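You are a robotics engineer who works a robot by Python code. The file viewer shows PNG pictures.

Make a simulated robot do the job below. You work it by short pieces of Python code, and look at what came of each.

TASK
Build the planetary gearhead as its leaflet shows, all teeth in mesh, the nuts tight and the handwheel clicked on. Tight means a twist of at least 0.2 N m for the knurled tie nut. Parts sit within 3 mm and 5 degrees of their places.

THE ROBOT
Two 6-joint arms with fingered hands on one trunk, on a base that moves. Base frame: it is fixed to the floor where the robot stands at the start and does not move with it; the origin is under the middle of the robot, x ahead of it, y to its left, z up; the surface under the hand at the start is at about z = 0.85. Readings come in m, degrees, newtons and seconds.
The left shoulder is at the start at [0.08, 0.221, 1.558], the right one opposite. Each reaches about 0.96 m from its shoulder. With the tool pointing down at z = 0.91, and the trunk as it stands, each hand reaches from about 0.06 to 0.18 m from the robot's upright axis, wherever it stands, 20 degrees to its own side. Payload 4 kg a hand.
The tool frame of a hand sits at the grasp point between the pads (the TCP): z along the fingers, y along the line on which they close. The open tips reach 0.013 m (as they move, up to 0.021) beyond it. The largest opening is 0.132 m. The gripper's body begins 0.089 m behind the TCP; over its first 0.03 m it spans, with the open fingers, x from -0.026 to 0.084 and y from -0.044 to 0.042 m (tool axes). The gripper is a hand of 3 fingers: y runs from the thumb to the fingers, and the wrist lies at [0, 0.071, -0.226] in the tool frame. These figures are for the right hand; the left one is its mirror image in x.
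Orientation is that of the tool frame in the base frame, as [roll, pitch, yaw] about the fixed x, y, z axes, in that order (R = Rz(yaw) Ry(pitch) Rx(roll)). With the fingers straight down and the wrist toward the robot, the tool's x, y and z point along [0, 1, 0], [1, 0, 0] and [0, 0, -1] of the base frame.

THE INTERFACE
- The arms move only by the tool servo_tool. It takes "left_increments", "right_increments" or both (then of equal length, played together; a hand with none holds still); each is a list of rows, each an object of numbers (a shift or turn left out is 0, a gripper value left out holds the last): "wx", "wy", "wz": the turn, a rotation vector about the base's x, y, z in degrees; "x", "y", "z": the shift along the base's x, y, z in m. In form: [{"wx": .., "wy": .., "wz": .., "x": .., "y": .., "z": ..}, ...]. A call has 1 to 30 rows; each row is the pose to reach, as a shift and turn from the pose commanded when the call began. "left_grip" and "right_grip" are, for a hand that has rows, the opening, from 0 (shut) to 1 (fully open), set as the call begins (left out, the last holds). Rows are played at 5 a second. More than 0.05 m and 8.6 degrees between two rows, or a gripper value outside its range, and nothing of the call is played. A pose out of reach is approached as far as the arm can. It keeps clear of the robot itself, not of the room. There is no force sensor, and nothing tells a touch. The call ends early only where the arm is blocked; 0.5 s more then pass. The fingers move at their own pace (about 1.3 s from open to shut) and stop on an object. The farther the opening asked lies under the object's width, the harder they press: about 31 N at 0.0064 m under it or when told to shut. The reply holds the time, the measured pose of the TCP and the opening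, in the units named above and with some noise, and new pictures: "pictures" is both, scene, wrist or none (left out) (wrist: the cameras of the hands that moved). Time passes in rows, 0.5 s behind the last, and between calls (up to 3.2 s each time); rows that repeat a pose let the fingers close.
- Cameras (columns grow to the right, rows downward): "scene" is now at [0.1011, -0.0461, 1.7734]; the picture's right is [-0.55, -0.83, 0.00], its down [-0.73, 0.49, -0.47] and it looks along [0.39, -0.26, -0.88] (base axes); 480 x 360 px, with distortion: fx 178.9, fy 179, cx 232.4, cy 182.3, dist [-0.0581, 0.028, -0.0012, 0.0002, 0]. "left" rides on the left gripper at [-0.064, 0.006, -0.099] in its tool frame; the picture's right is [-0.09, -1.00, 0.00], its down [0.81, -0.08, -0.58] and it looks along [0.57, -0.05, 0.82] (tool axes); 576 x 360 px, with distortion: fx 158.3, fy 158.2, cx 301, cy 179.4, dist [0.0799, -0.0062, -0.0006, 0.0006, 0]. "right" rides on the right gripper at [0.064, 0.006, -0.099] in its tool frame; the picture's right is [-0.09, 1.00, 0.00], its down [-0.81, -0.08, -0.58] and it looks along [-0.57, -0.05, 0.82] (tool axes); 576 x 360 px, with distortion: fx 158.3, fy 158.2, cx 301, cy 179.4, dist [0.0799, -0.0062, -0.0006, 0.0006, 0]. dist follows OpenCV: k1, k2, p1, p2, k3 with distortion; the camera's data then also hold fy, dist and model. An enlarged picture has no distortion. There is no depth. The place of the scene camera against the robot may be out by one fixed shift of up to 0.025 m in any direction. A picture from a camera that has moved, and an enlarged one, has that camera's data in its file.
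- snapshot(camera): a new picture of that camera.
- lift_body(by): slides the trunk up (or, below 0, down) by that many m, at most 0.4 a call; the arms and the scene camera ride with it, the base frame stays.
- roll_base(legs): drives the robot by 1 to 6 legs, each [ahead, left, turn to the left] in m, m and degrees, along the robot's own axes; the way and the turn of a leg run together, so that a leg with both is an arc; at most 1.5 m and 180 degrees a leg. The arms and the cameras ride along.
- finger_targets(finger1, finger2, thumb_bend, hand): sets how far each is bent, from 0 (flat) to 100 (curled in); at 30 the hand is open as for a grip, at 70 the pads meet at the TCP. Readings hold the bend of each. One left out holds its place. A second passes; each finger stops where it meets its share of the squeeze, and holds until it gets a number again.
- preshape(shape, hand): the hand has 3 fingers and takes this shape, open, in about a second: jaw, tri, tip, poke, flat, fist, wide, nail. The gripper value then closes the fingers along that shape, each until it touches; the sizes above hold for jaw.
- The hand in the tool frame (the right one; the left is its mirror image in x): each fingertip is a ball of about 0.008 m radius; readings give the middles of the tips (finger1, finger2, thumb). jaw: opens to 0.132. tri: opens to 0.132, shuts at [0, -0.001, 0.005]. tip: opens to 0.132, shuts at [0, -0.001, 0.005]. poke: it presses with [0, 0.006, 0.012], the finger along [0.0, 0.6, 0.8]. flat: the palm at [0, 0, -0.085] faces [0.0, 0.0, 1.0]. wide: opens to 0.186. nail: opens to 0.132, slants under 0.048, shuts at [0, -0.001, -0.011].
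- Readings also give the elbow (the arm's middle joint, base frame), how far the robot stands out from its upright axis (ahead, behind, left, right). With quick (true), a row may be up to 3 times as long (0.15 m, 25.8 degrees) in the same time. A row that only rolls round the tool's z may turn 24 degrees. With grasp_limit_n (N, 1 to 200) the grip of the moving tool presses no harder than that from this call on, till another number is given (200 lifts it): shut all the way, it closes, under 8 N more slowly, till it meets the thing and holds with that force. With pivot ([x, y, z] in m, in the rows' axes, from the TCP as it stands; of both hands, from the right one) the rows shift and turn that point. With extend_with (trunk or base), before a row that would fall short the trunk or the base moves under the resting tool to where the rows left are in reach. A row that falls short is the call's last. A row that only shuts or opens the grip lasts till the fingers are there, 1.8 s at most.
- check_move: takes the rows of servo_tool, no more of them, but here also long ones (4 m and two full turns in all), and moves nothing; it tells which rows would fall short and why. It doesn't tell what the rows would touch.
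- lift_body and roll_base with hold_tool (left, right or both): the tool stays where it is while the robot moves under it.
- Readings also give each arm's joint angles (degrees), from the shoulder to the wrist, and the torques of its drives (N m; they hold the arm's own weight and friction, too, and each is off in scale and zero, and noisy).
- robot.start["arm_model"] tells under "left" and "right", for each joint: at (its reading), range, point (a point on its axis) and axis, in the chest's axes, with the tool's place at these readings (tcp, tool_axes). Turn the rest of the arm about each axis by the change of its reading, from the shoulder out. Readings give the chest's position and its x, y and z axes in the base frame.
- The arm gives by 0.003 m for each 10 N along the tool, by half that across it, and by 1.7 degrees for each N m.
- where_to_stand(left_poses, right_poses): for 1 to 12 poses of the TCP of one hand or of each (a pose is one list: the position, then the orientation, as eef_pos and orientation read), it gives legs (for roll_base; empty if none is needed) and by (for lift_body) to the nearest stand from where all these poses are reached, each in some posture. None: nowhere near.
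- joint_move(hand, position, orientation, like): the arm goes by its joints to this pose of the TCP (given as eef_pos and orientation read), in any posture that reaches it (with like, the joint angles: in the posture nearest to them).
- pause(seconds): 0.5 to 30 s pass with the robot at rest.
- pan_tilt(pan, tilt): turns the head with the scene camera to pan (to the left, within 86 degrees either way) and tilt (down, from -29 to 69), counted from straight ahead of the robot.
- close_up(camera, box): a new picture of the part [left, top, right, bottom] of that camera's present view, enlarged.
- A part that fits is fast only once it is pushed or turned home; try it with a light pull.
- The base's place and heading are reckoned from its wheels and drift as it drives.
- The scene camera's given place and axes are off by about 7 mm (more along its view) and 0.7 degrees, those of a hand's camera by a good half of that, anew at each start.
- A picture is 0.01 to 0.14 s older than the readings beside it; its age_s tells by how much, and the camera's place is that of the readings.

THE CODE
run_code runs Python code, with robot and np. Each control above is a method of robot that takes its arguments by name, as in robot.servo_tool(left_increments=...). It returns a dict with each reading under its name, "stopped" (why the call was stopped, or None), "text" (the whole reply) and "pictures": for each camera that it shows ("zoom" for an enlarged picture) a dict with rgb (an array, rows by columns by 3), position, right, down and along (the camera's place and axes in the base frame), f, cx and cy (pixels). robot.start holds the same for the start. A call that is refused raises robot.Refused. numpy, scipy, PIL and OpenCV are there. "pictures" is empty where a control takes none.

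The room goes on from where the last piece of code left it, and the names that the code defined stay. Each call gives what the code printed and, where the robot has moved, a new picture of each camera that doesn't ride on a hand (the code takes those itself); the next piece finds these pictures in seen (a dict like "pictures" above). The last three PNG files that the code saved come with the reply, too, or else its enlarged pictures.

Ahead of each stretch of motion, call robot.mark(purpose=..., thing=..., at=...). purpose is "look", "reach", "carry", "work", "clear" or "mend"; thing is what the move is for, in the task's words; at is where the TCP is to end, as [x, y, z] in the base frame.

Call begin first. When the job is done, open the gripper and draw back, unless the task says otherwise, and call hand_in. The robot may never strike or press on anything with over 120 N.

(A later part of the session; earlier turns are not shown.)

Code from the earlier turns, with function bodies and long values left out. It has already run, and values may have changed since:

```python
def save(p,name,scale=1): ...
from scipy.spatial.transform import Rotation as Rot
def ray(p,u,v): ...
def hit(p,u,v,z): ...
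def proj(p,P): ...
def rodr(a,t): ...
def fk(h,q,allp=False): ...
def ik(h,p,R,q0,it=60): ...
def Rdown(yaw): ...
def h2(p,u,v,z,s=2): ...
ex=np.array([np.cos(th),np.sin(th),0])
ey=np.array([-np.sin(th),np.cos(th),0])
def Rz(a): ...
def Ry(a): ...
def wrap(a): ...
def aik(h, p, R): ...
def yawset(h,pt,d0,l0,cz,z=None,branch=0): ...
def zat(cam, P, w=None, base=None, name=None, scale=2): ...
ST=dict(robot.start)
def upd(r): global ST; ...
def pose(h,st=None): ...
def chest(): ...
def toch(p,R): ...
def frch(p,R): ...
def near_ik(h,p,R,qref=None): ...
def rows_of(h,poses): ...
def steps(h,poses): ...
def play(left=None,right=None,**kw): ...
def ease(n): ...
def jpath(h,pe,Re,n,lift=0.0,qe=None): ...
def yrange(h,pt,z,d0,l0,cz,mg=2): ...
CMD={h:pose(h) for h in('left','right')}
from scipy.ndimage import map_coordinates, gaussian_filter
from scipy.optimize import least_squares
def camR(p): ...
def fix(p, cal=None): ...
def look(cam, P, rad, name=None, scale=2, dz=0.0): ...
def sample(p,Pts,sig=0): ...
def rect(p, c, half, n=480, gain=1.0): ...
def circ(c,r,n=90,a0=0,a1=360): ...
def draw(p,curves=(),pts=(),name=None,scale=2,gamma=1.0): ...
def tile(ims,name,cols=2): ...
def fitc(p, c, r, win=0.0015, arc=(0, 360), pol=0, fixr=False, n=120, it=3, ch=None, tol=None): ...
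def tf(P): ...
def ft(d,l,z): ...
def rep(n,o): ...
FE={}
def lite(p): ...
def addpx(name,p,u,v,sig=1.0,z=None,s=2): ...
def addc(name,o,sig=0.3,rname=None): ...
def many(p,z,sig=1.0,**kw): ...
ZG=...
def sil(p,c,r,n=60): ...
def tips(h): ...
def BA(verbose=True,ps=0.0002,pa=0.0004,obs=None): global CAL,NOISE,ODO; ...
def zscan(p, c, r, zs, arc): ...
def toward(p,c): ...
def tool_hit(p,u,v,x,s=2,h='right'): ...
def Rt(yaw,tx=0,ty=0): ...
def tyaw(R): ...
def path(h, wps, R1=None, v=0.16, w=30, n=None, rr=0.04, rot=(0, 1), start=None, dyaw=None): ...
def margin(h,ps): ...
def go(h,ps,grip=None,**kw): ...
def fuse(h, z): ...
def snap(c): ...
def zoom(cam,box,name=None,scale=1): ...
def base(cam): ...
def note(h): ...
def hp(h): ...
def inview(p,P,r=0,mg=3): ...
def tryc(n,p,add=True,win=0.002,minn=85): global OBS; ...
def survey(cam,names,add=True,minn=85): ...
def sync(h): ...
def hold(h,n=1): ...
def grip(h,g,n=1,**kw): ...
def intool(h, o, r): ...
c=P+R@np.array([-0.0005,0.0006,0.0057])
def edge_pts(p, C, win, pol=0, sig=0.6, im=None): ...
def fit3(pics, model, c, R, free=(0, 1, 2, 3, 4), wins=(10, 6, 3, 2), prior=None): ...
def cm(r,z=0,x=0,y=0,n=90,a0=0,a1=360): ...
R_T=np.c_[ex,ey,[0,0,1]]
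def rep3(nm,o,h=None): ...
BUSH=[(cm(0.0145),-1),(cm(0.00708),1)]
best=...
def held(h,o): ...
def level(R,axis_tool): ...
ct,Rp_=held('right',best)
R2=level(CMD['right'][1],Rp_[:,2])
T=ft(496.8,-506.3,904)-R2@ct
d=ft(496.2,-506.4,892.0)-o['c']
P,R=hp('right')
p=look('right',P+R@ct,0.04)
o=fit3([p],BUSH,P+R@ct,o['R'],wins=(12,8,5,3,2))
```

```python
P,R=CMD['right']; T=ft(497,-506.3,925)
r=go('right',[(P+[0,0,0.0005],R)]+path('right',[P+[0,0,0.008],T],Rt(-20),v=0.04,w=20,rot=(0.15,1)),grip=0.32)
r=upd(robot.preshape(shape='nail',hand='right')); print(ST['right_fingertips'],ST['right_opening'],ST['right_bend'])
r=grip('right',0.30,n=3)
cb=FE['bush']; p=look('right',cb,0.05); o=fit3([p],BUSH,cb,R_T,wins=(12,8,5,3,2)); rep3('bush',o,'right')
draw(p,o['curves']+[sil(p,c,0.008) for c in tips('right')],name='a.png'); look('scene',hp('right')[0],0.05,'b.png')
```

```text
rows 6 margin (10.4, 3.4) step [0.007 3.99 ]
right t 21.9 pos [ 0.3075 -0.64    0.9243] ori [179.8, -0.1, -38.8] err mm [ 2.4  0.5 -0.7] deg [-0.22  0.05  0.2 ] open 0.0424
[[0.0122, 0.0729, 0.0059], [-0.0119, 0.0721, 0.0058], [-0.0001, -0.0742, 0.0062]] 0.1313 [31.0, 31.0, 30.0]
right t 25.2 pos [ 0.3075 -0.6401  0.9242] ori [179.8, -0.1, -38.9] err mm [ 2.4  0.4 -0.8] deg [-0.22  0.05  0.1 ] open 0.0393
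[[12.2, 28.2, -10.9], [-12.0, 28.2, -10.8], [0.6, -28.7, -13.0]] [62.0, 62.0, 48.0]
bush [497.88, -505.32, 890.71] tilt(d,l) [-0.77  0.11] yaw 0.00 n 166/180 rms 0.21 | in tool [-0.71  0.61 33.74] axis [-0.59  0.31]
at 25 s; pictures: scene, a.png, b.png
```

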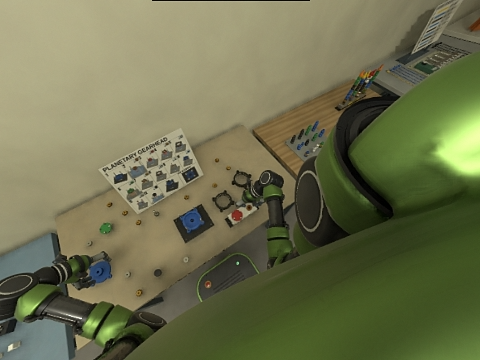

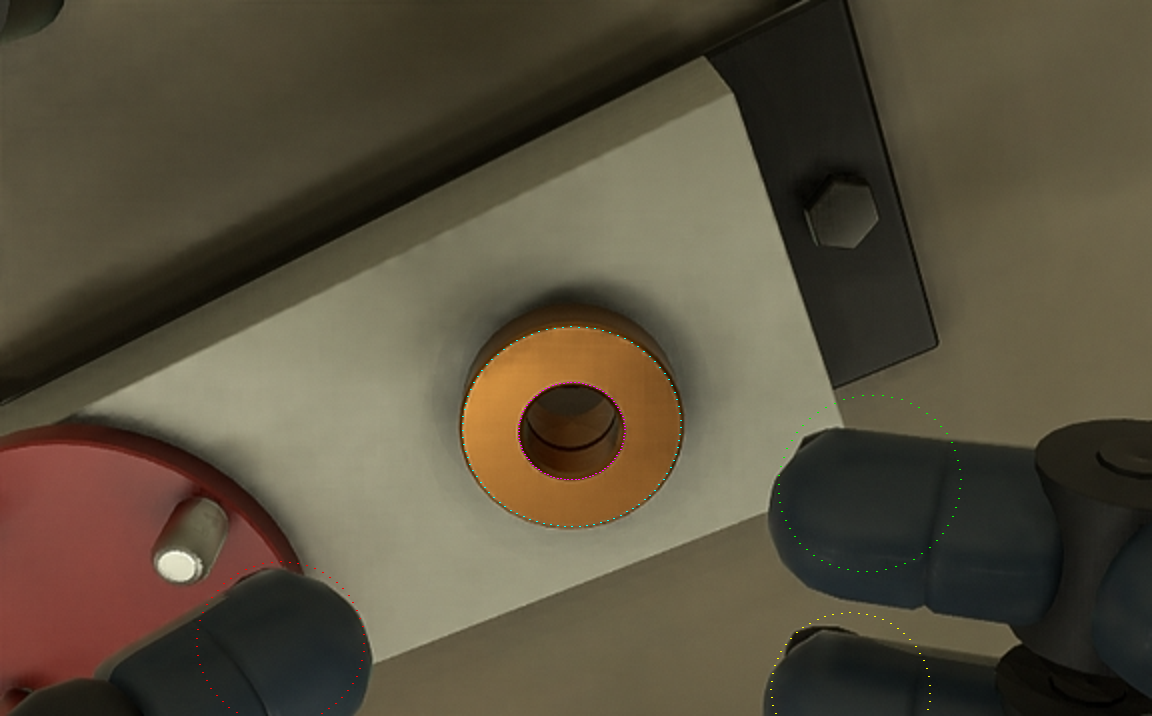

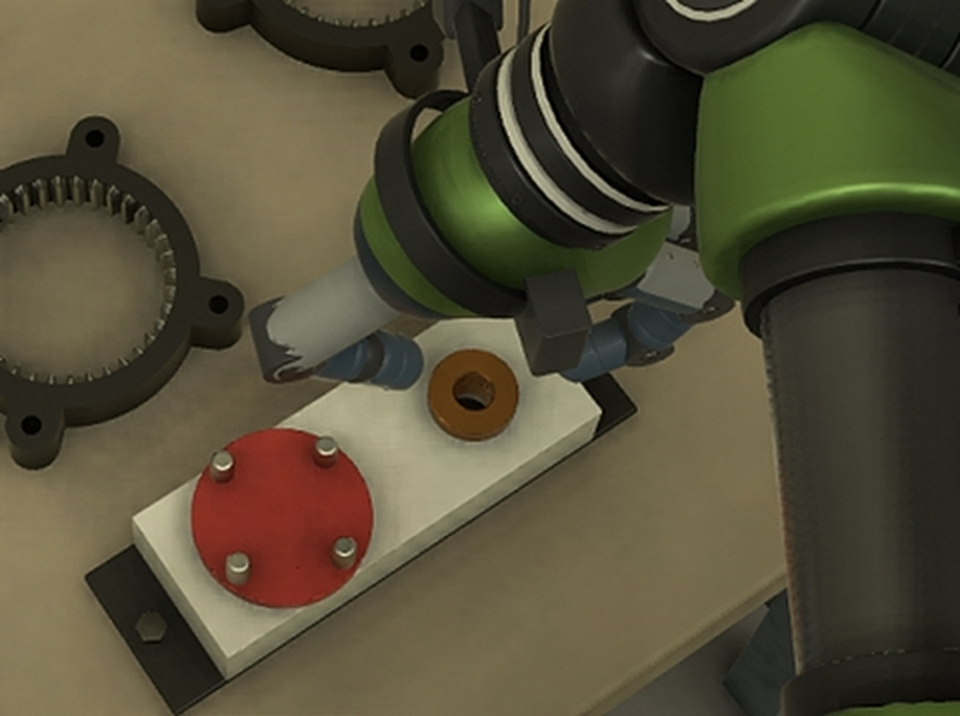

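```python
z1=zoom('right',[150,130,400,286]); P,R=hp('right')
g=[P+R@np.array([0,y,zz]) for y in np.arange(-0.08,0.0,0.01) for zz in np.arange(-0.06,0.011,0.01)]
def side(p,h,x,yr=(-0.09,0.09),zr=(-0.08,0.02),k=6):
    P,R=hp(h); Y,Z=np.meshgrid(np.arange(yr[0],yr[1],0.001/k),np.arange(zr[0],zr[1],0.001/k))
    o=np.nan_to_num(sample(p,P+np.stack([0*Y+x,Y,Z],-1)@R.T)); o=(255*(o/255)**0.6).astype('uint8')
    o[::10*k,::3]=[255,255,0]; o[::3,::10*k]=[255,255,0]; return o
z1=zoom('right',[90,130,510,360]); tile([side(z1,'right',0.0),side(z1,'right',0.012)],'a.png',1)
```

```text
at 25 s; pictures: a.png
```

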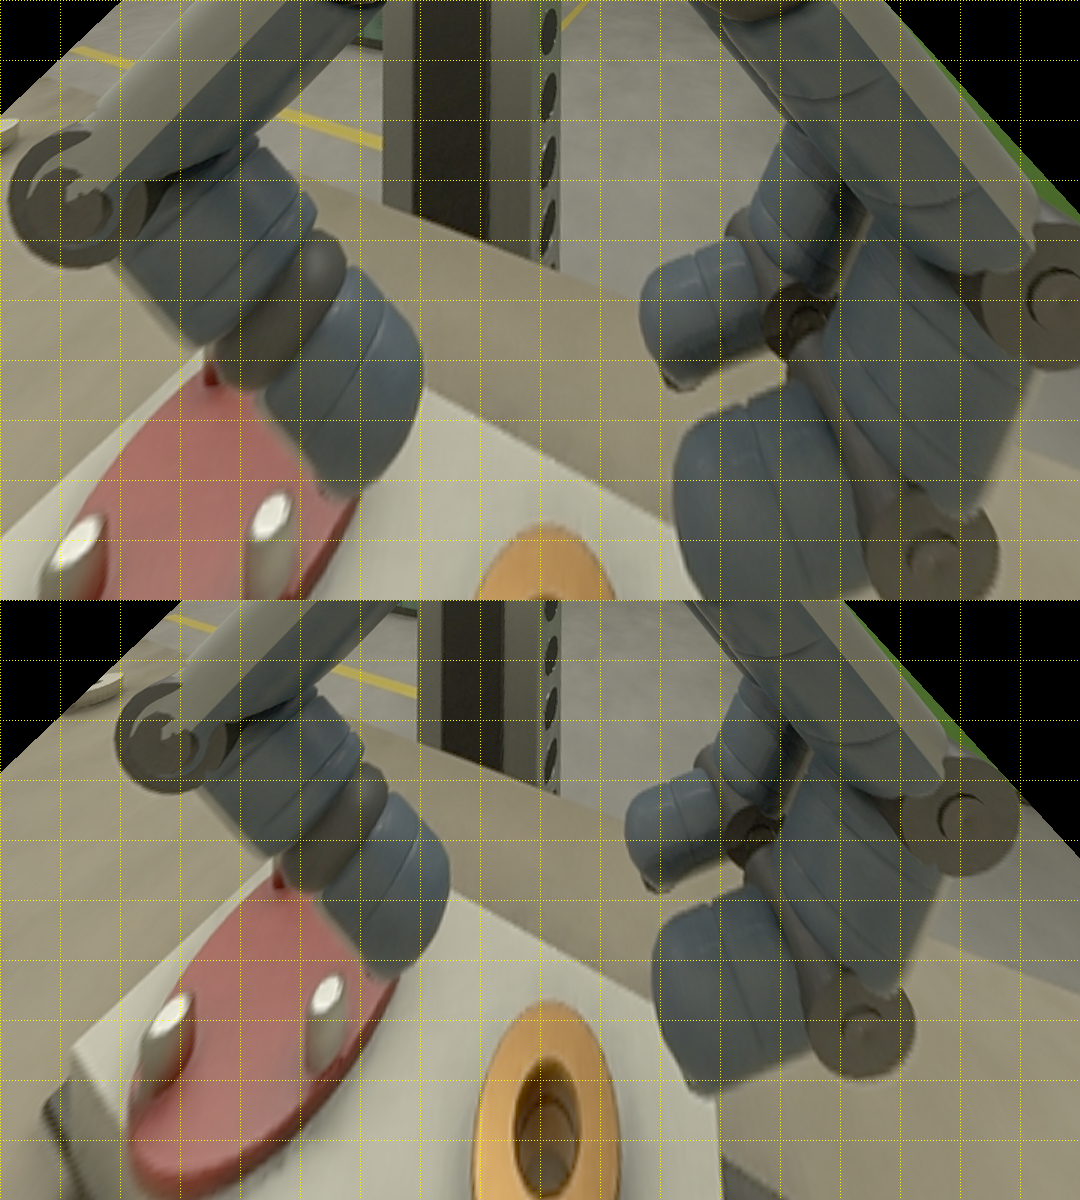

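```python
sync('right'); cb=o['c']; R=Rt(-25,-1.5); T=cb-R@np.array([0,0.0005,-0.012]); T[2]=0.8800
r=go('right',path('right',[T+[0,0,0.015],T],R,v=0.05,rot=(0,0.6))); print(ST['right_fingertips'])
p=look('right',cb,0.04); o=fit3([p],BUSH,cb,R_T,wins=(12,8,5,3,2)); rep3('bush',o,'right'); im1=draw(p,o['curves'])
im1.save('a.png')
```

```text
rows 6 margin (18.2, 2.7) step [0.01  1.978]
right t 26.8 pos [ 0.3049 -0.6408  0.8814] ori [178.5, 0.0, -43.9] err mm [-1.5 -1.1  1.4] deg [-0.   0.   0.1] open 0.0397
[[0.0122, 0.0282, -0.0109], [-0.012, 0.0282, -0.0108], [-0.0001, -0.029, -0.0122]]
bush [496.76, -505.33, 891.63] tilt(d,l) [-0.21  0.08] yaw 0.00 n 146/180 rms 0.16 | in tool [-0.31 -0.05 -9.68] axis [-0.22  1.41]
at 27 s; pictures: scene, a.png
```

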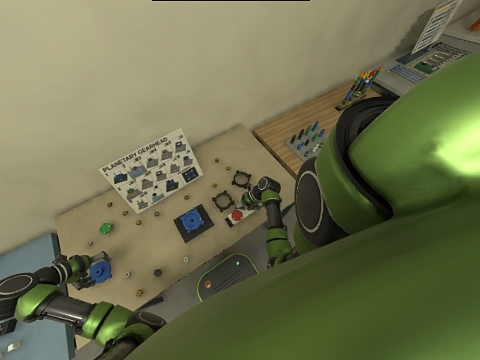

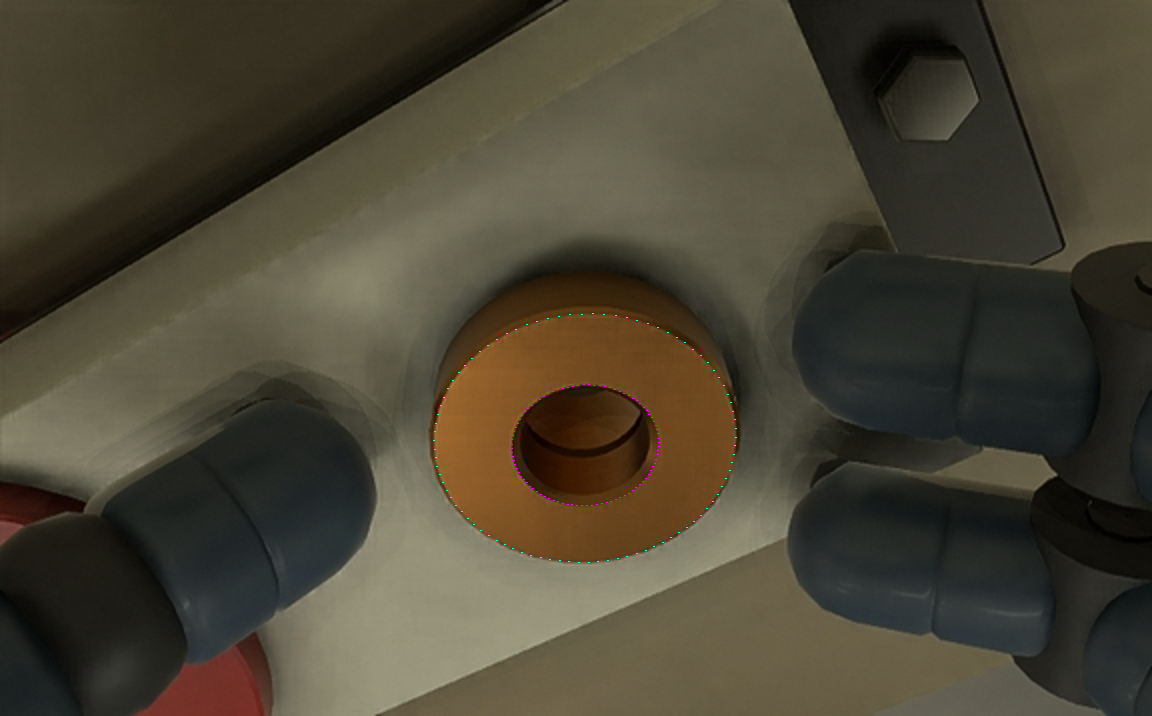

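```python
r=grip('right',0.0,n=4,grasp_limit_n=7)
p=look('right',cb,0.04); o=fit3([p],BUSH,o['c'],R_T,wins=(8,5,3,2)); rep3('bush',o,'right'); im1=draw(p,o['curves'])
ct,Rp_=held('right',o)
robot.mark(purpose='carry',thing='bush',at=[0.492,-0.407,0.895])
P,R=CMD['right']; r=go('right',path('right',[P+[0,0,0.026]],v=0.035)); print(ST['right_fingertips'])
P,R=hp('right'); p=look('right',P+R@ct,0.04); o=fit3([p],BUSH,P+R@ct,R@Rp_,wins=(12,8,5,3,2)); rep3('bush',o,'right')
tile([im1,draw(p,o['curves'])],'a.png',1)
```

```text
right t 28.7 pos [ 0.3046 -0.6397  0.8803] ori [178.6, -0.1, -43.6] err mm [-1.8  0.   0.3] deg [ 0.   -0.14  0.4 ] open 0.0225
[[12.4, 19.1, -10.3], [-11.6, 18.1, -10.4], [0.0, -20.3, -13.3]] [69.0, 70.0, 48.0]
bush [496.62, -504.74, 891.2] tilt(d,l) [-0.34  0.14] yaw 0.00 n 126/180 rms 0.17 | in tool [  0.15  -0.27 -10.11] axis [-0.32  1.4 ]
rows 5 margin (23.4, 1.3) step [0.007 0.   ]
right t 30.3 pos [ 0.3056 -0.6386  0.9067] ori [178.6, 0.0, -43.6] err mm [-0.8  1.1  0.7] deg [ 0.07 -0.07  0.4 ] open 0.0188
[[0.0121, 0.0171, -0.0106], [-0.0117, 0.0159, -0.0108], [-0.0001, -0.0171, -0.0124]]
bush [496.01, -501.26, 912.03] tilt(d,l) [ 7.   17.92] yaw -1.08 n 52/180 rms 0.42 | in tool [-1.74 -2.12 -5.04] axis [ -1.03 -17.9 ]
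at 30 s; pictures: scene, a.png
```

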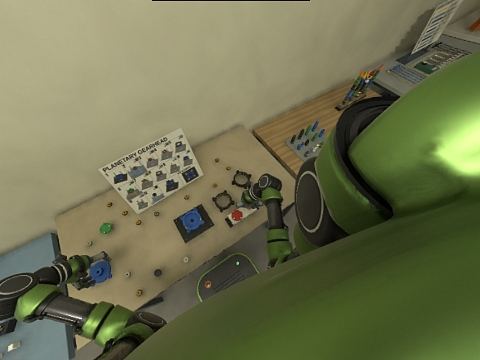

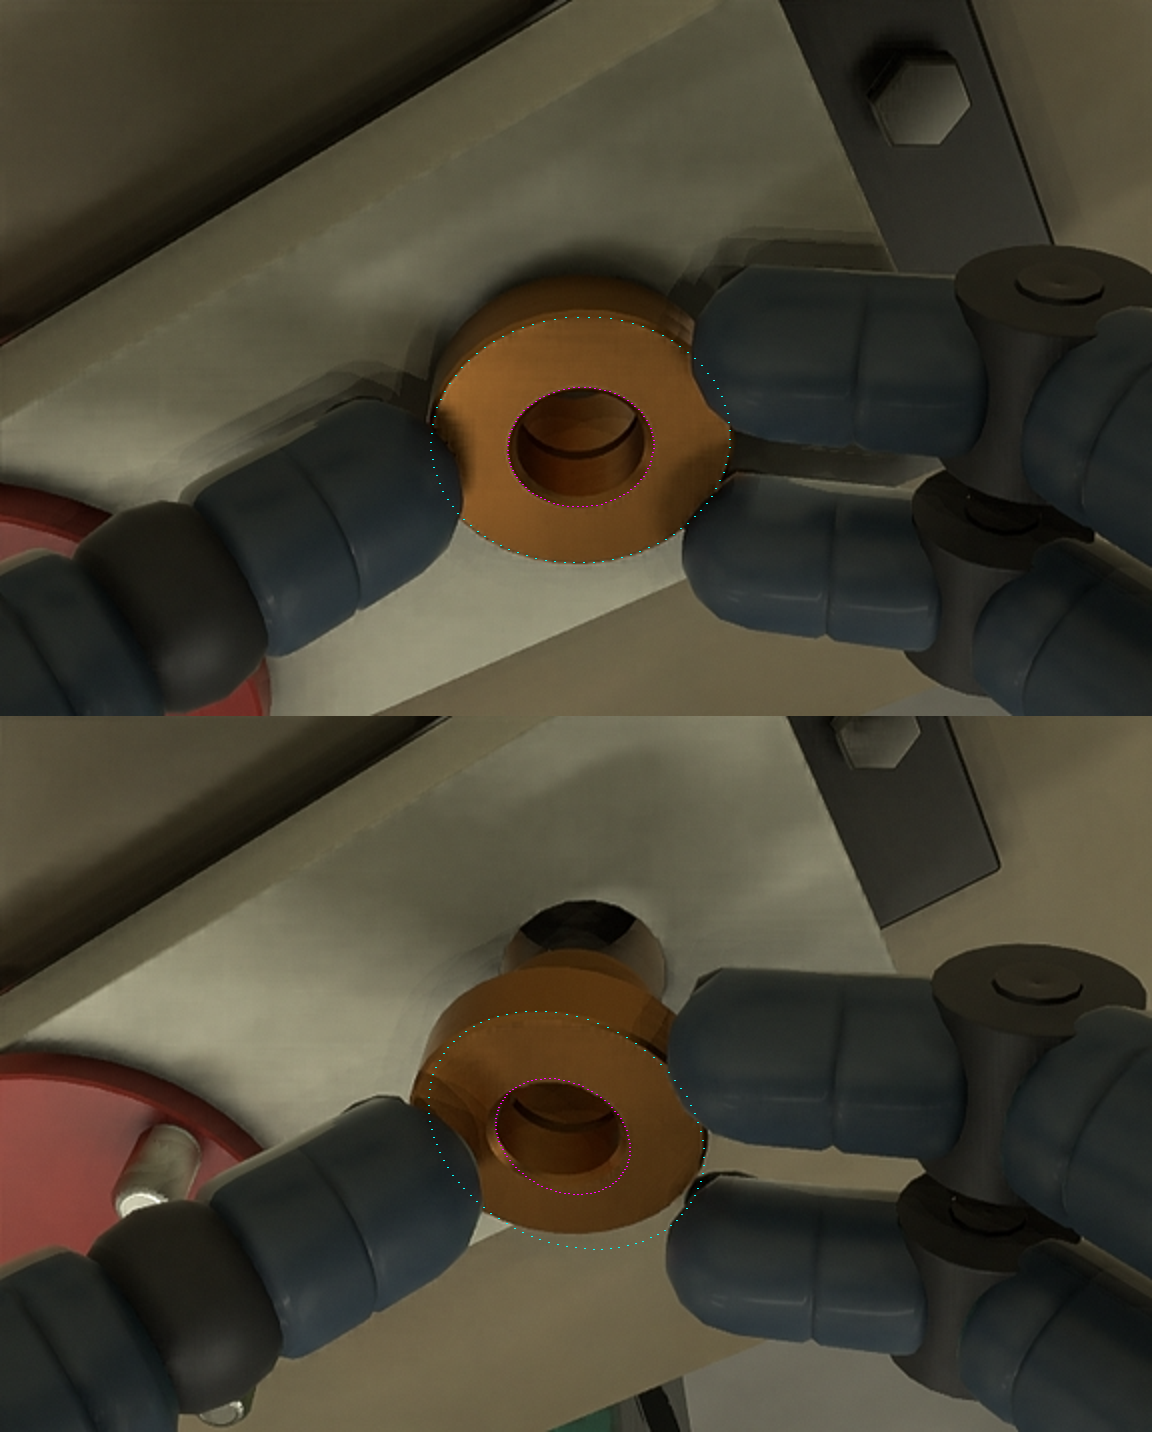

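```python
def multi(pics,model,c,R,n=24,dc=0.003,da=12,seed=0,**kw):
    rng=np.random.default_rng(seed); best=None
    for i in range(n):
        c0=np.array(c)+(rng.normal(size=3)*dc if i else 0); R0=Rot.from_rotvec(np.r_[rng.normal(size=2)*da,0]*(i>0),degrees=True).as_matrix()@R
        try: o=fit3(pics,model,c0,R0,**kw)
        except Exception as e: continue
        if best is None or o['n']>best['n']: best=o
    return best
B2=[(cm(0.0145),0),(cm(0.00708),0)]
c0=h2(p,556,1135-716,0.911); ob=multi([p],B2,c0,o['R'],wins=(10,6,3,2)); rep3('bush',ob,'right')
ps=look('scene',ob['c'],0.03)
ex3=[ob['c']+M@ob['R'].T for M in(cm(0.015,-0.0075),cm(0.009,-0.018))]
tile([draw(p,ob['curves']+ex3,gamma=0.7),draw(ps,ob['curves']+ex3,gamma=0.7)],'a.png',1)
P,R=hp('right')
for f in ST['right_fingertips']:
    v=ob['R'].T@(P+R@np.array(f)-ob['c']); print('tip r %.1f z %.1f'%(np.hypot(v[0],v[1])*1e3,v[2]*1e3))
```

```text
bush [497.33, -501.32, 913.32] tilt(d,l) [-4.5  12.02] yaw -0.64 n 96/180 rms 0.19 | in tool [-0.51 -2.58 -6.34] axis [-9.13 -7.64]
tip r 23.8 z -0.5
tip r 21.7 z 3.7
tip r 13.7 z 7.8
at 30 s; pictures: a.png
```

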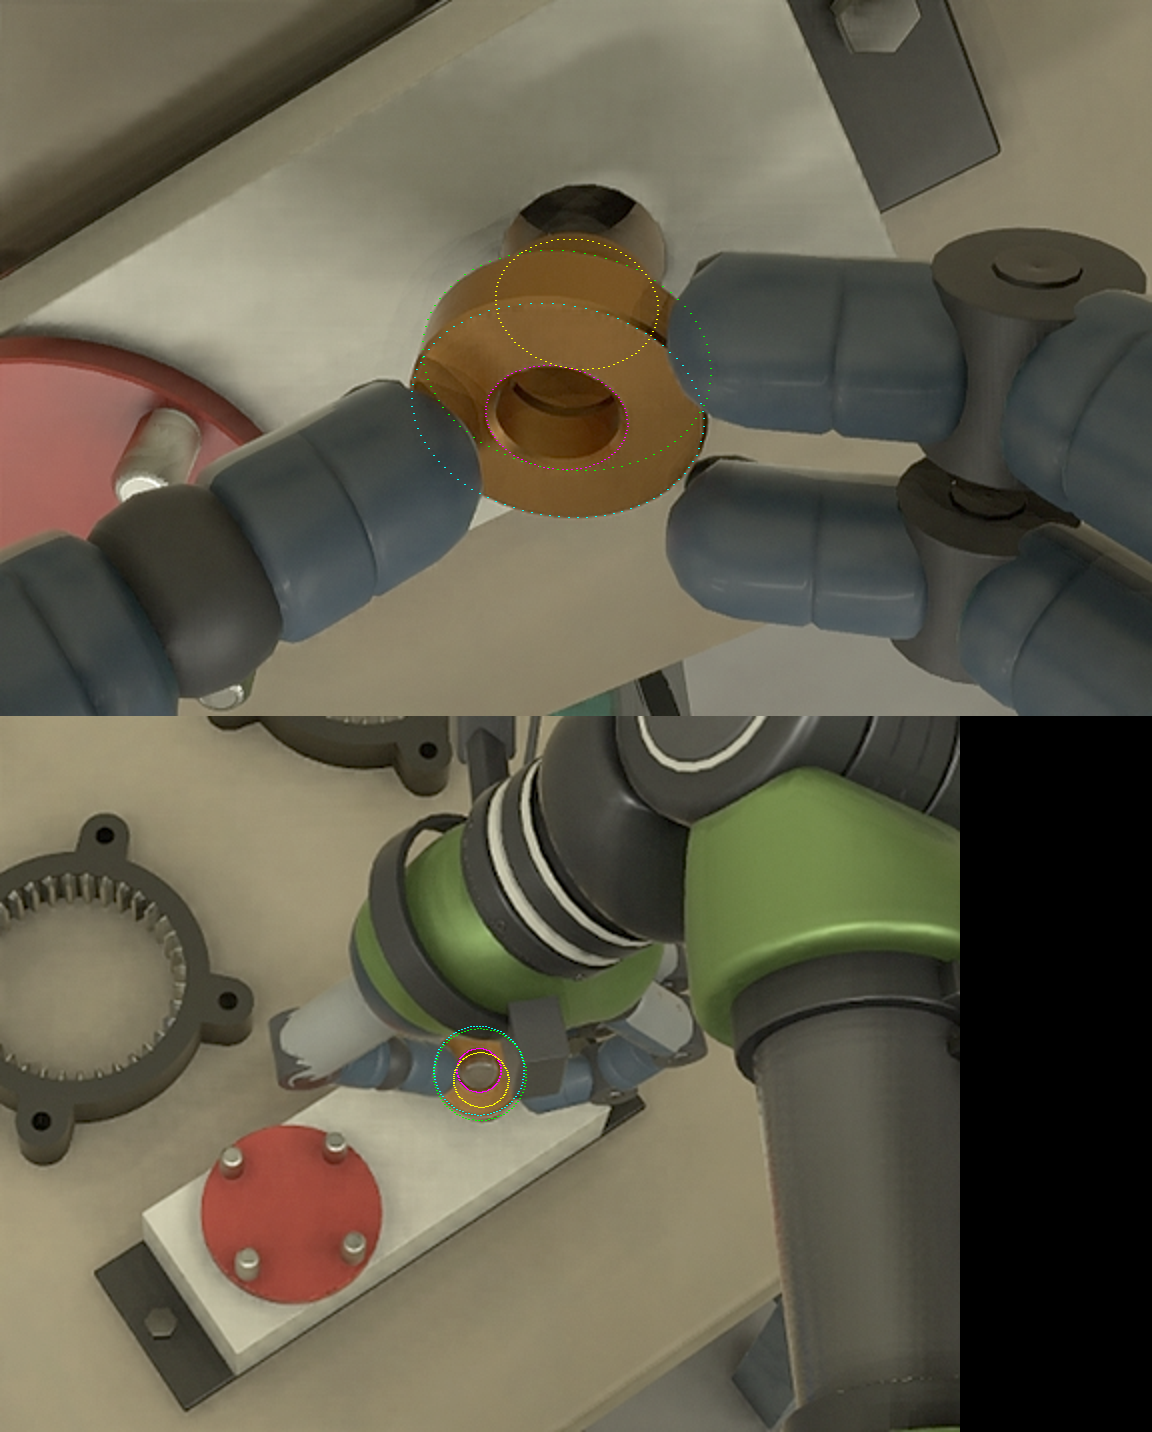

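```python
def fingers(h,tp=None):
    tp=np.array(ST[h+'_fingertips'] if tp is None else tp); nail=tp[0,2]<-0.004; out=[]
    for i,t in enumerate(tp):
        s=1 if i<2 else -1; y=abs(t[1])
        if nail: d=[t[0],s*(y+0.019),t[2]-0.010 if i<2 else t[2]-0.013]; m=[t[0],s*(0.044+0.6*y),-0.053]
        else: k=np.clip((0.04-y)/0.02,-1,1.5); d=[t[0],s*(y+0.011+0.004*k),t[2]-0.020+0.002*k]; m=[t[0],s*(0.034+0.55*y+(0.003 if i==2 else 0)),-0.049]
        out.append((np.array([t,d,m,[t[0],s*0.022,-0.09]]),[0.008,0.0095,0.011,0.012]))
    return out
def fpts(h,tp=None):
    P=[];Rr=[]
    for pl,rs in fingers(h,tp):
        for k in range(3):
            for u in np.linspace(0,1,9): P.append(pl[k]*(1-u)+pl[k+1]*u); Rr.append(rs[k]*(1-u)+rs[k+1]*u)
    return np.array(P),np.array(Rr)
def cyl_d(Q,c,r,z0,z1):
    a=np.linalg.norm(Q[:,:2]-c[:2],axis=1)-r; b=np.maximum(Q[:,2]-z1,z0-Q[:,2])
    return np.where((a>0)&(b>0),np.hypot(a,b),np.maximum(a,b))
def rod_clear(h,ps,tp=None):
    F,rr=fpts(h,tp); return round(1e3*min((cyl_d(p+F@R.T,FE[n],0.0028,0.9,0.9635)-rr).min() for p,R in ps for n in ZG['t']),1)
ct,Rp_=held('right',ob); sync('right'); HC=FE['hole'].copy()
for yaw in(-6,-3,0,3,6):
    R2=level(Rt(yaw),Rp_[:,2]); Tb=lambda z:np.r_[HC[:2],z]-R2@ct
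    print(yaw,rod_clear('right',[(Tb(z),R2) for z in np.arange(0.905,0.99,0.01)]),near_ik('right',Tb(0.99),R2)[1].round(1),near_ik('right',Tb(0.905),R2)[1].round(1))
```

```text
-6 6.6 29.0 38.7
-3 4.4 26.9 36.5
0 2.2 24.8 34.4
3 -0.4 22.7 32.3
6 -2.9 20.6 30.2
at 30 s; pictures: none, as the robot has not moved
```

```python
res=[]
for yaw in range(-16,-3,2):
    R2=level(Rt(yaw),Rp_[:,2]); res.append((rod_clear('right',[(np.r_[HC[:2],z]-R2@ct,R2) for z in np.arange(0.905,0.99,0.01)]),yaw))
print(res); yaw=max(res)[1]; R2=level(Rt(yaw),Rp_[:,2]); Tb=lambda z:np.r_[HC[:2],z]-R2@ct
P,R=CMD['right']; ps=path('right',[np.r_[P[:2]*0.8+0.2*Tb(0)[:2],0.992],Tb(0.998),Tb(0.935)],R2,v=0.10,rot=(0.05,0.7),rr=0.03)
print(rod_clear('right',ps),min((cyl_d((p+R@ct)[None]-[0,0,0.019],FE[n],0.018,0.9,0.9635)).min() for p,R in ps for n in ZG['t']))
robot.mark(purpose='carry',thing='bush',at=[float(x) for x in Tb(0.907)])
r=go('right',ps); print(ST['right_fingertips'])
P,R=hp('right'); p=look('right',P+R@ct,0.05); ob=multi([p],B2,P+R@ct,R@Rp_,n=6,dc=0.001,da=3,wins=(10,6,3,2)); rep3('bush',ob,'right')
ex3=[ob['c']+M@ob['R'].T for M in(cm(0.015,-0.0075),cm(0.009,-0.019))]
draw(p,ob['curves']+ex3+[circ(HC,0.0092),circ(FE['rim'],0.0382)],name='a.png',gamma=0.7); ps_=look('scene',HC,0.05,'b.png')
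```

```text
[(np.float64(3.9), -16), (np.float64(5.5), -14), (np.float64(6.8), -12), (np.float64(8.1), -10), (np.float64(8.1), -8), (np.float64(6.6), -6), (np.float64(5.1), -4)]
11.3 0.01660067617158922
rows 26 margin (15.0, 3.7) step [0.02  1.649]
right t 35.9 pos [ 0.4914 -0.4097  0.9282] ori [-172.3, 9.4, -26.5] err mm [ 0.3 -1.1 -0.2] deg [ 0.09  0.26 -0.11] open 0.0189
[[0.0121, 0.0171, -0.0106], [-0.0117, 0.0159, -0.0108], [-0.0001, -0.0171, -0.0124]]
bush [597.34, -226.02, 934.1] tilt(d,l) [ 0.84 -2.28] yaw 15.26 n 142/180 rms 0.18 | in tool [-0.75 -2.03 -5.75] axis [-8.27 -5.52]
at 36 s; pictures: scene, a.png, b.png
```

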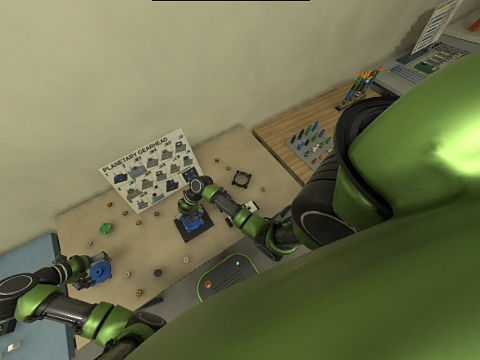

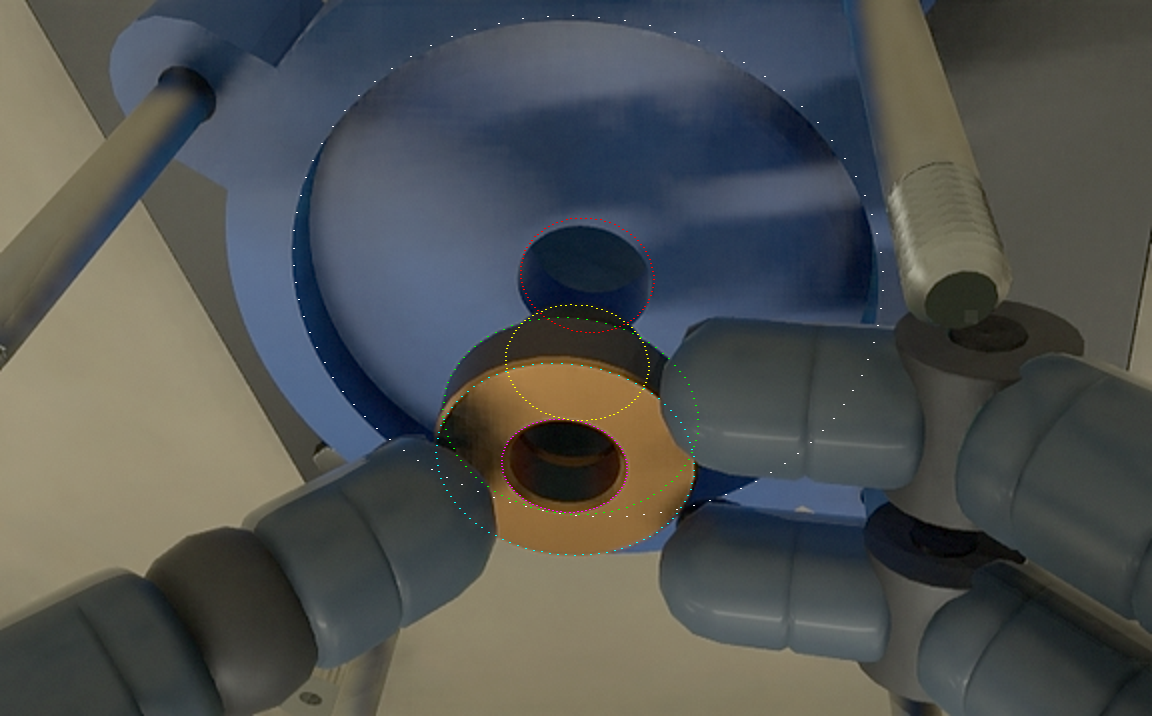

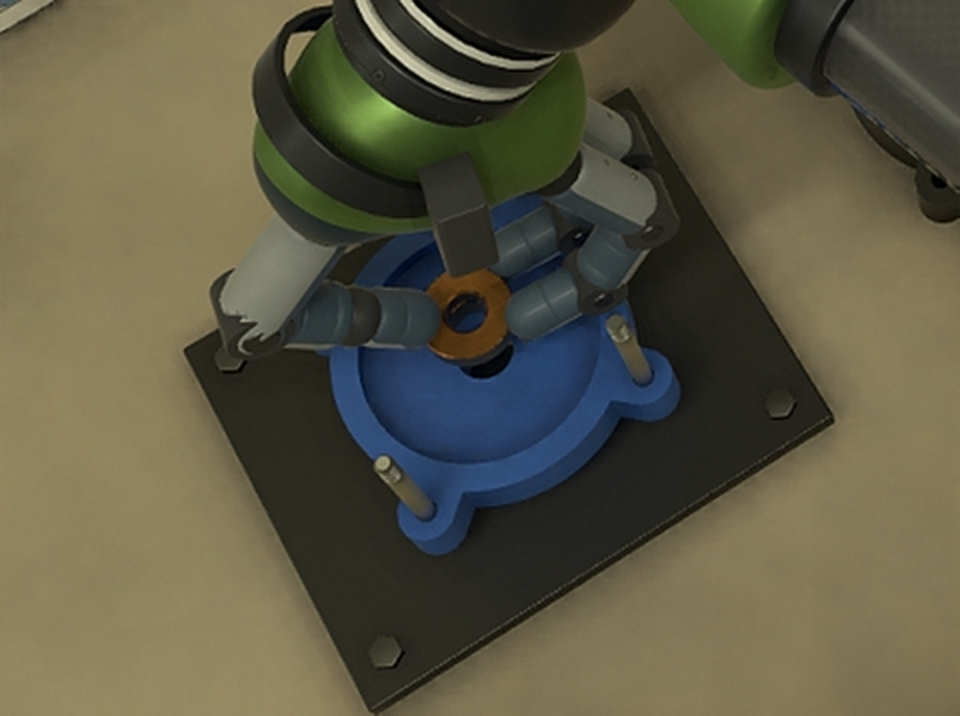

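```python
oh=fitc(p,HC,0.00917,pol=1,arc=(-110,110),win=0.002); rep('hole',oh)
orim=fitc(p,FE['rim'],0.0382,pol=0,win=0.002); rep('rim',orim)
addc('hole',oh,0.3,'hole'); addc('rim',orim,0.3,'rim')
got=survey('right',['n2','n3','r1a','r1b','r1c','r1d','rp1','rp2','rp3','rp4'])
o=fitc(ps_,FE['rim'],0.0382,pol=0,arc=(100,260)); rep('rim scene',o)
pt=look('right',FE['tFR'],0.006); o=fitc(pt,FE['tFR'],0.0017,pol=1,win=0.002); rep('tFR',o); i1=draw(pt,[circ(o['c'],o['r'])],scale=1)
tile([i1],'a.png')
BA(verbose=['hole','rim','tFR','tFL','tNR','tNL'],ps=0.0005,pa=0.0012)
print({k:(v*np.r_[[1e3]*3,[57.3]*3]).round(2).tolist() for k,v in NOISE.items()})
```

```text
hole ([597.13, -224.18, 896.97], 'r 9.26', 106, 'rms 0.031')
rim ([597.67, -224.42, 905.81], 'r 38.13', 74, 'rms 0.046')
right found ['r1c', 'rp3', 'rp4']
rim scene ([597.93, -224.54, 905.81], 'r 38.19', 109, 'rms 0.087')
tFR ([634.33, -262.9, 963.25], 'r 2.02', 84, 'rms 0.012')
rms 0.37 0.39 odo [-0.4  -0.79 -0.1 ]
scene [-4.81  2.86 -3.28  0.02  0.31 -0.03] sd [2.02 2.39 1.02 0.15 0.12 0.08]
left [-2.24 -2.    0.33 -0.14  0.3  -0.19] sd [0.7  0.71 1.   0.16 0.11 0.1 ]
right [-1.69  2.08 -0.01 -0.12  0.12 -0.36] sd [0.5  0.58 0.7  0.14 0.08 0.08]
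hole [ 598.08 -224.76  896.99] [0.5 0.4 0.7]; rim [ 598.17 -224.82  905.19] [0.5 0.4 0.7]; tFL [ 636.05 -186.56  963.26] [0.7 0.7 0.8]; tFR [ 635.66 -262.51  963.26] [0.7 0.7 0.8]; tNL [ 559.93 -186.21  963.26] [0.6 0.6 0.8]; tNR [ 560.06 -262.84  963.26] [0.6 0.6 0.8]; 
{'bush': 14.51, 'hole': 9.21, 'nut': 12.24, 'rim': 38.25, 'ringhole': 3.41}
bad []
{('left', 10.1): [-0.01, -0.45, -0.08, 0.03, 0.02, -0.01], ('left', 11.7): [-0.05, 0.4, 0.09, -0.04, -0.0, -0.0], ('right', 0): [0.04, 0.14, -0.01, -0.01, 0.0, 0.0], ('right', 10.1): [0.14, 0.21, 0.44, -0.04, 0.03, -0.05], ('right', 11.7): [-0.39, 0.17, -0.21, -0.0, -0.04, 0.04], ('right', 35.9): [0.17, -0.46, -0.22, 0.04, 0.02, -0.02], ('scene', 0): [-0.08, 0.02, -0.14, -0.01, -0.03, 0.01], ('scene', 10.1): [0.02, 0.01, 0.09, -0.0, 0.02, 0.01], ('scene', 11.7): [0.06, -0.03, 0.05, 0.02, 0.01, -0.02]}
at 36 s; pictures: a.png
```

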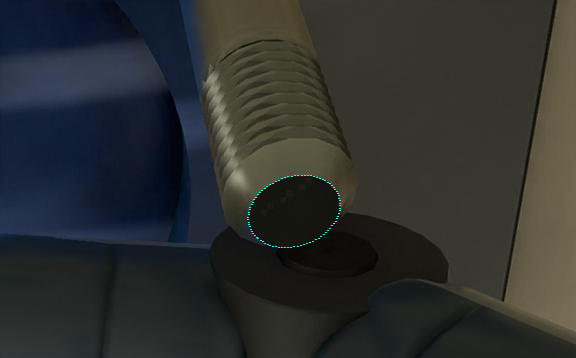

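```python
HC=FE['hole'].copy()
HOUSE=[(cm(0.03825,0.0082,n=140),0),(cm(0.00921,0,n=60),1)]
def both_(h,pw,model,c0,R0,hm,hc=None,nm='part',n=4,wins=(8,5,3,2)):
    op=multi([pw],model,c0,R0,n=n,dc=0.0007,da=2,wins=wins); oh=fit3([pw],hm,HC if hc is None else hc,R_T,free=(0,1,2),wins=(12,8,4,2))
    rep3(nm,op,h); rep3('target',oh); return op,oh
p=fix(p); op,oh=both_('right',p,B2,ob['c'],ob['R'],HOUSE)
ct,Rp_=held('right',op); sync('right'); P,R=CMD['right']; R2=level(R,Rp_[:,2])
T=oh['c']+[0,0,0.019+0.003]-R2@ct; print(tf(T)-tf(P))
r=go('right',path('right',[T],R2,v=0.03,n=4))
P,R=hp('right'); p=look('right',P+R@ct,0.05); op,oh=both_('right',p,B2,P+R@ct,R@Rp_,HOUSE)
stem=op['c']-0.019*op['R'][:,2]; print('stem - bore',tf(stem)-tf(oh['c']))
ex3=[op['c']+M@op['R'].T for M in(cm(0.015,-0.0075),cm(0.009,-0.019))]
draw(p,op['curves']+ex3+oh['curves'],name='a.png',gamma=0.7); ps_=look('scene',HC,0.03); draw(ps_,op['curves']+ex3+oh['curves'],name='b.png')
```

```text
part [597.57, -226.23, 934.1] tilt(d,l) [ 0.81 -2.28] yaw 15.26 n 142/180 rms 0.18 | in tool [-0.5  -1.86 -5.82] axis [-8.3  -5.52]
target [597.67, -224.53, 897.3] tilt(d,l) [0. 0.] yaw 0.00 n 124/200 rms 0.23
[  0.19   1.46 -14.76]
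rows 4 margin (36.8, 0.9) step [0.005 0.806]
right t 37.2 pos [ 0.4907 -0.4074  0.9113] ori [-174.6, 8.2, -26.9] err mm [-0.4  0.5 -2. ] deg [-0.21 -0.01 -0.02] open 0.0189
part [596.74, -223.64, 917.69] tilt(d,l) [0.13 0.06] yaw 15.30 n 136/180 rms 0.16 | in tool [-0.54 -1.87 -5.79] axis [-8.02 -5.46]
target [597.4, -224.09, 895.69] tilt(d,l) [0. 0.] yaw 0.00 n 105/200 rms 0.31
stem - bore [-0.7   0.42  3.  ]
at 37 s; pictures: scene, a.png, b.png
```

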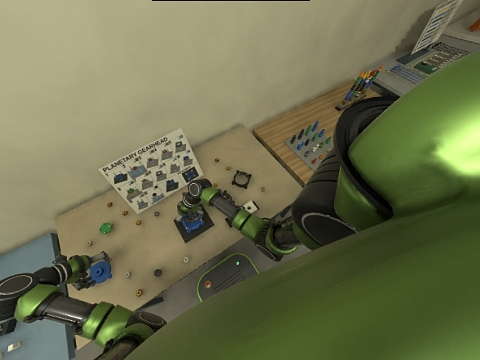

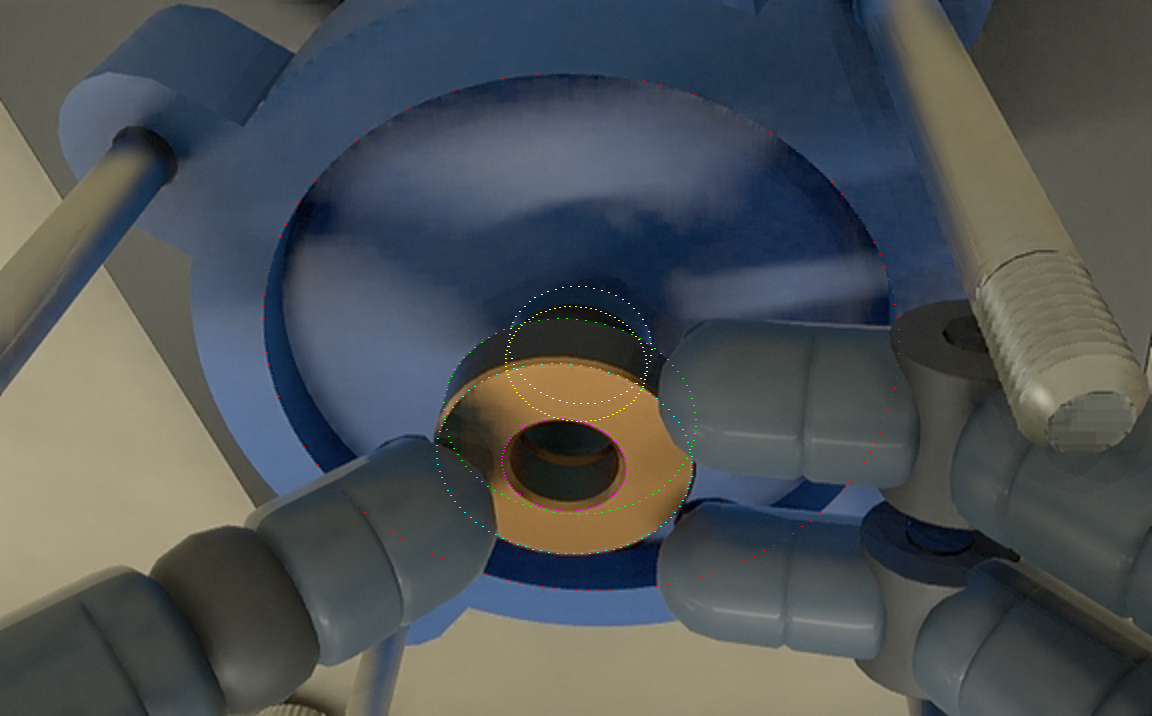

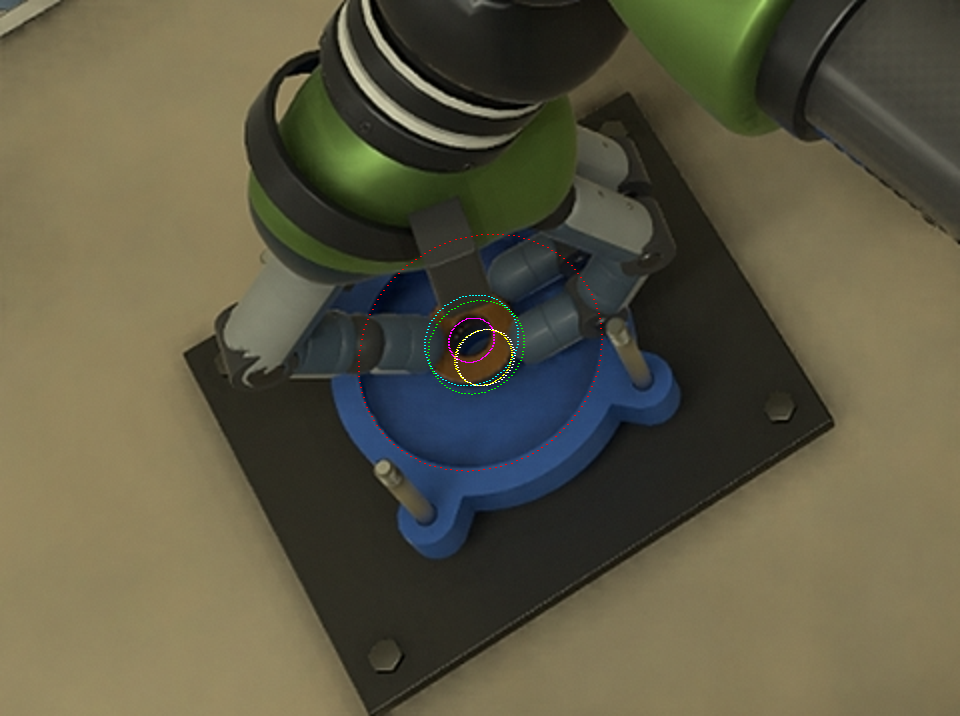

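```python
P,R=CMD['right']; d=oh['c']-stem; d[2]=0
r=go('right',[(P+d,R),(P+d+[0,0,-0.002],R),(P+d+[0,0,-0.0045],R),(P+d+[0,0,-0.007],R),(P+d+[0,0,-0.009],R),(P+d+[0,0,-0.0105],R)])
P,R=hp('right'); p=look('right',P+R@ct,0.05); op,oh=both_('right',p,B2,P+R@ct,R@Rp_,HOUSE[:1])
stem=op['c']-0.019*op['R'][:,2]; print('stem - bore',tf(stem)-tf(oh['c']),ST['right_joint torques'])
draw(p,op['curves']+oh['curves'],name='a.png',gamma=0.7)
```

```text
rows 6 margin (38.9, 0.9) step [0.003 0.   ]
right t 38.6 pos [ 0.4938 -0.4072  0.9079] ori [-174.4, 8.0, -26.8] err mm [2.2 1.3 5.1] deg [-0.12 -0.28  0.05] open 0.0206
part [598.99, -223.79, 915.68] tilt(d,l) [-0.56 -0.05] yaw 15.33 n 144/180 rms 0.19 | in tool [-1.04 -1.24 -8.11] axis [-8.45 -5.49]
target [597.18, -224.02, 895.99] tilt(d,l) [0. 0.] yaw 0.00 n 84/140 rms 0.32
stem - bore [1.99 0.25 0.69] [0.73, 4.51, -0.58, 2.97, -0.79, 0.4, -0.37]
at 39 s; pictures: scene, a.png
```

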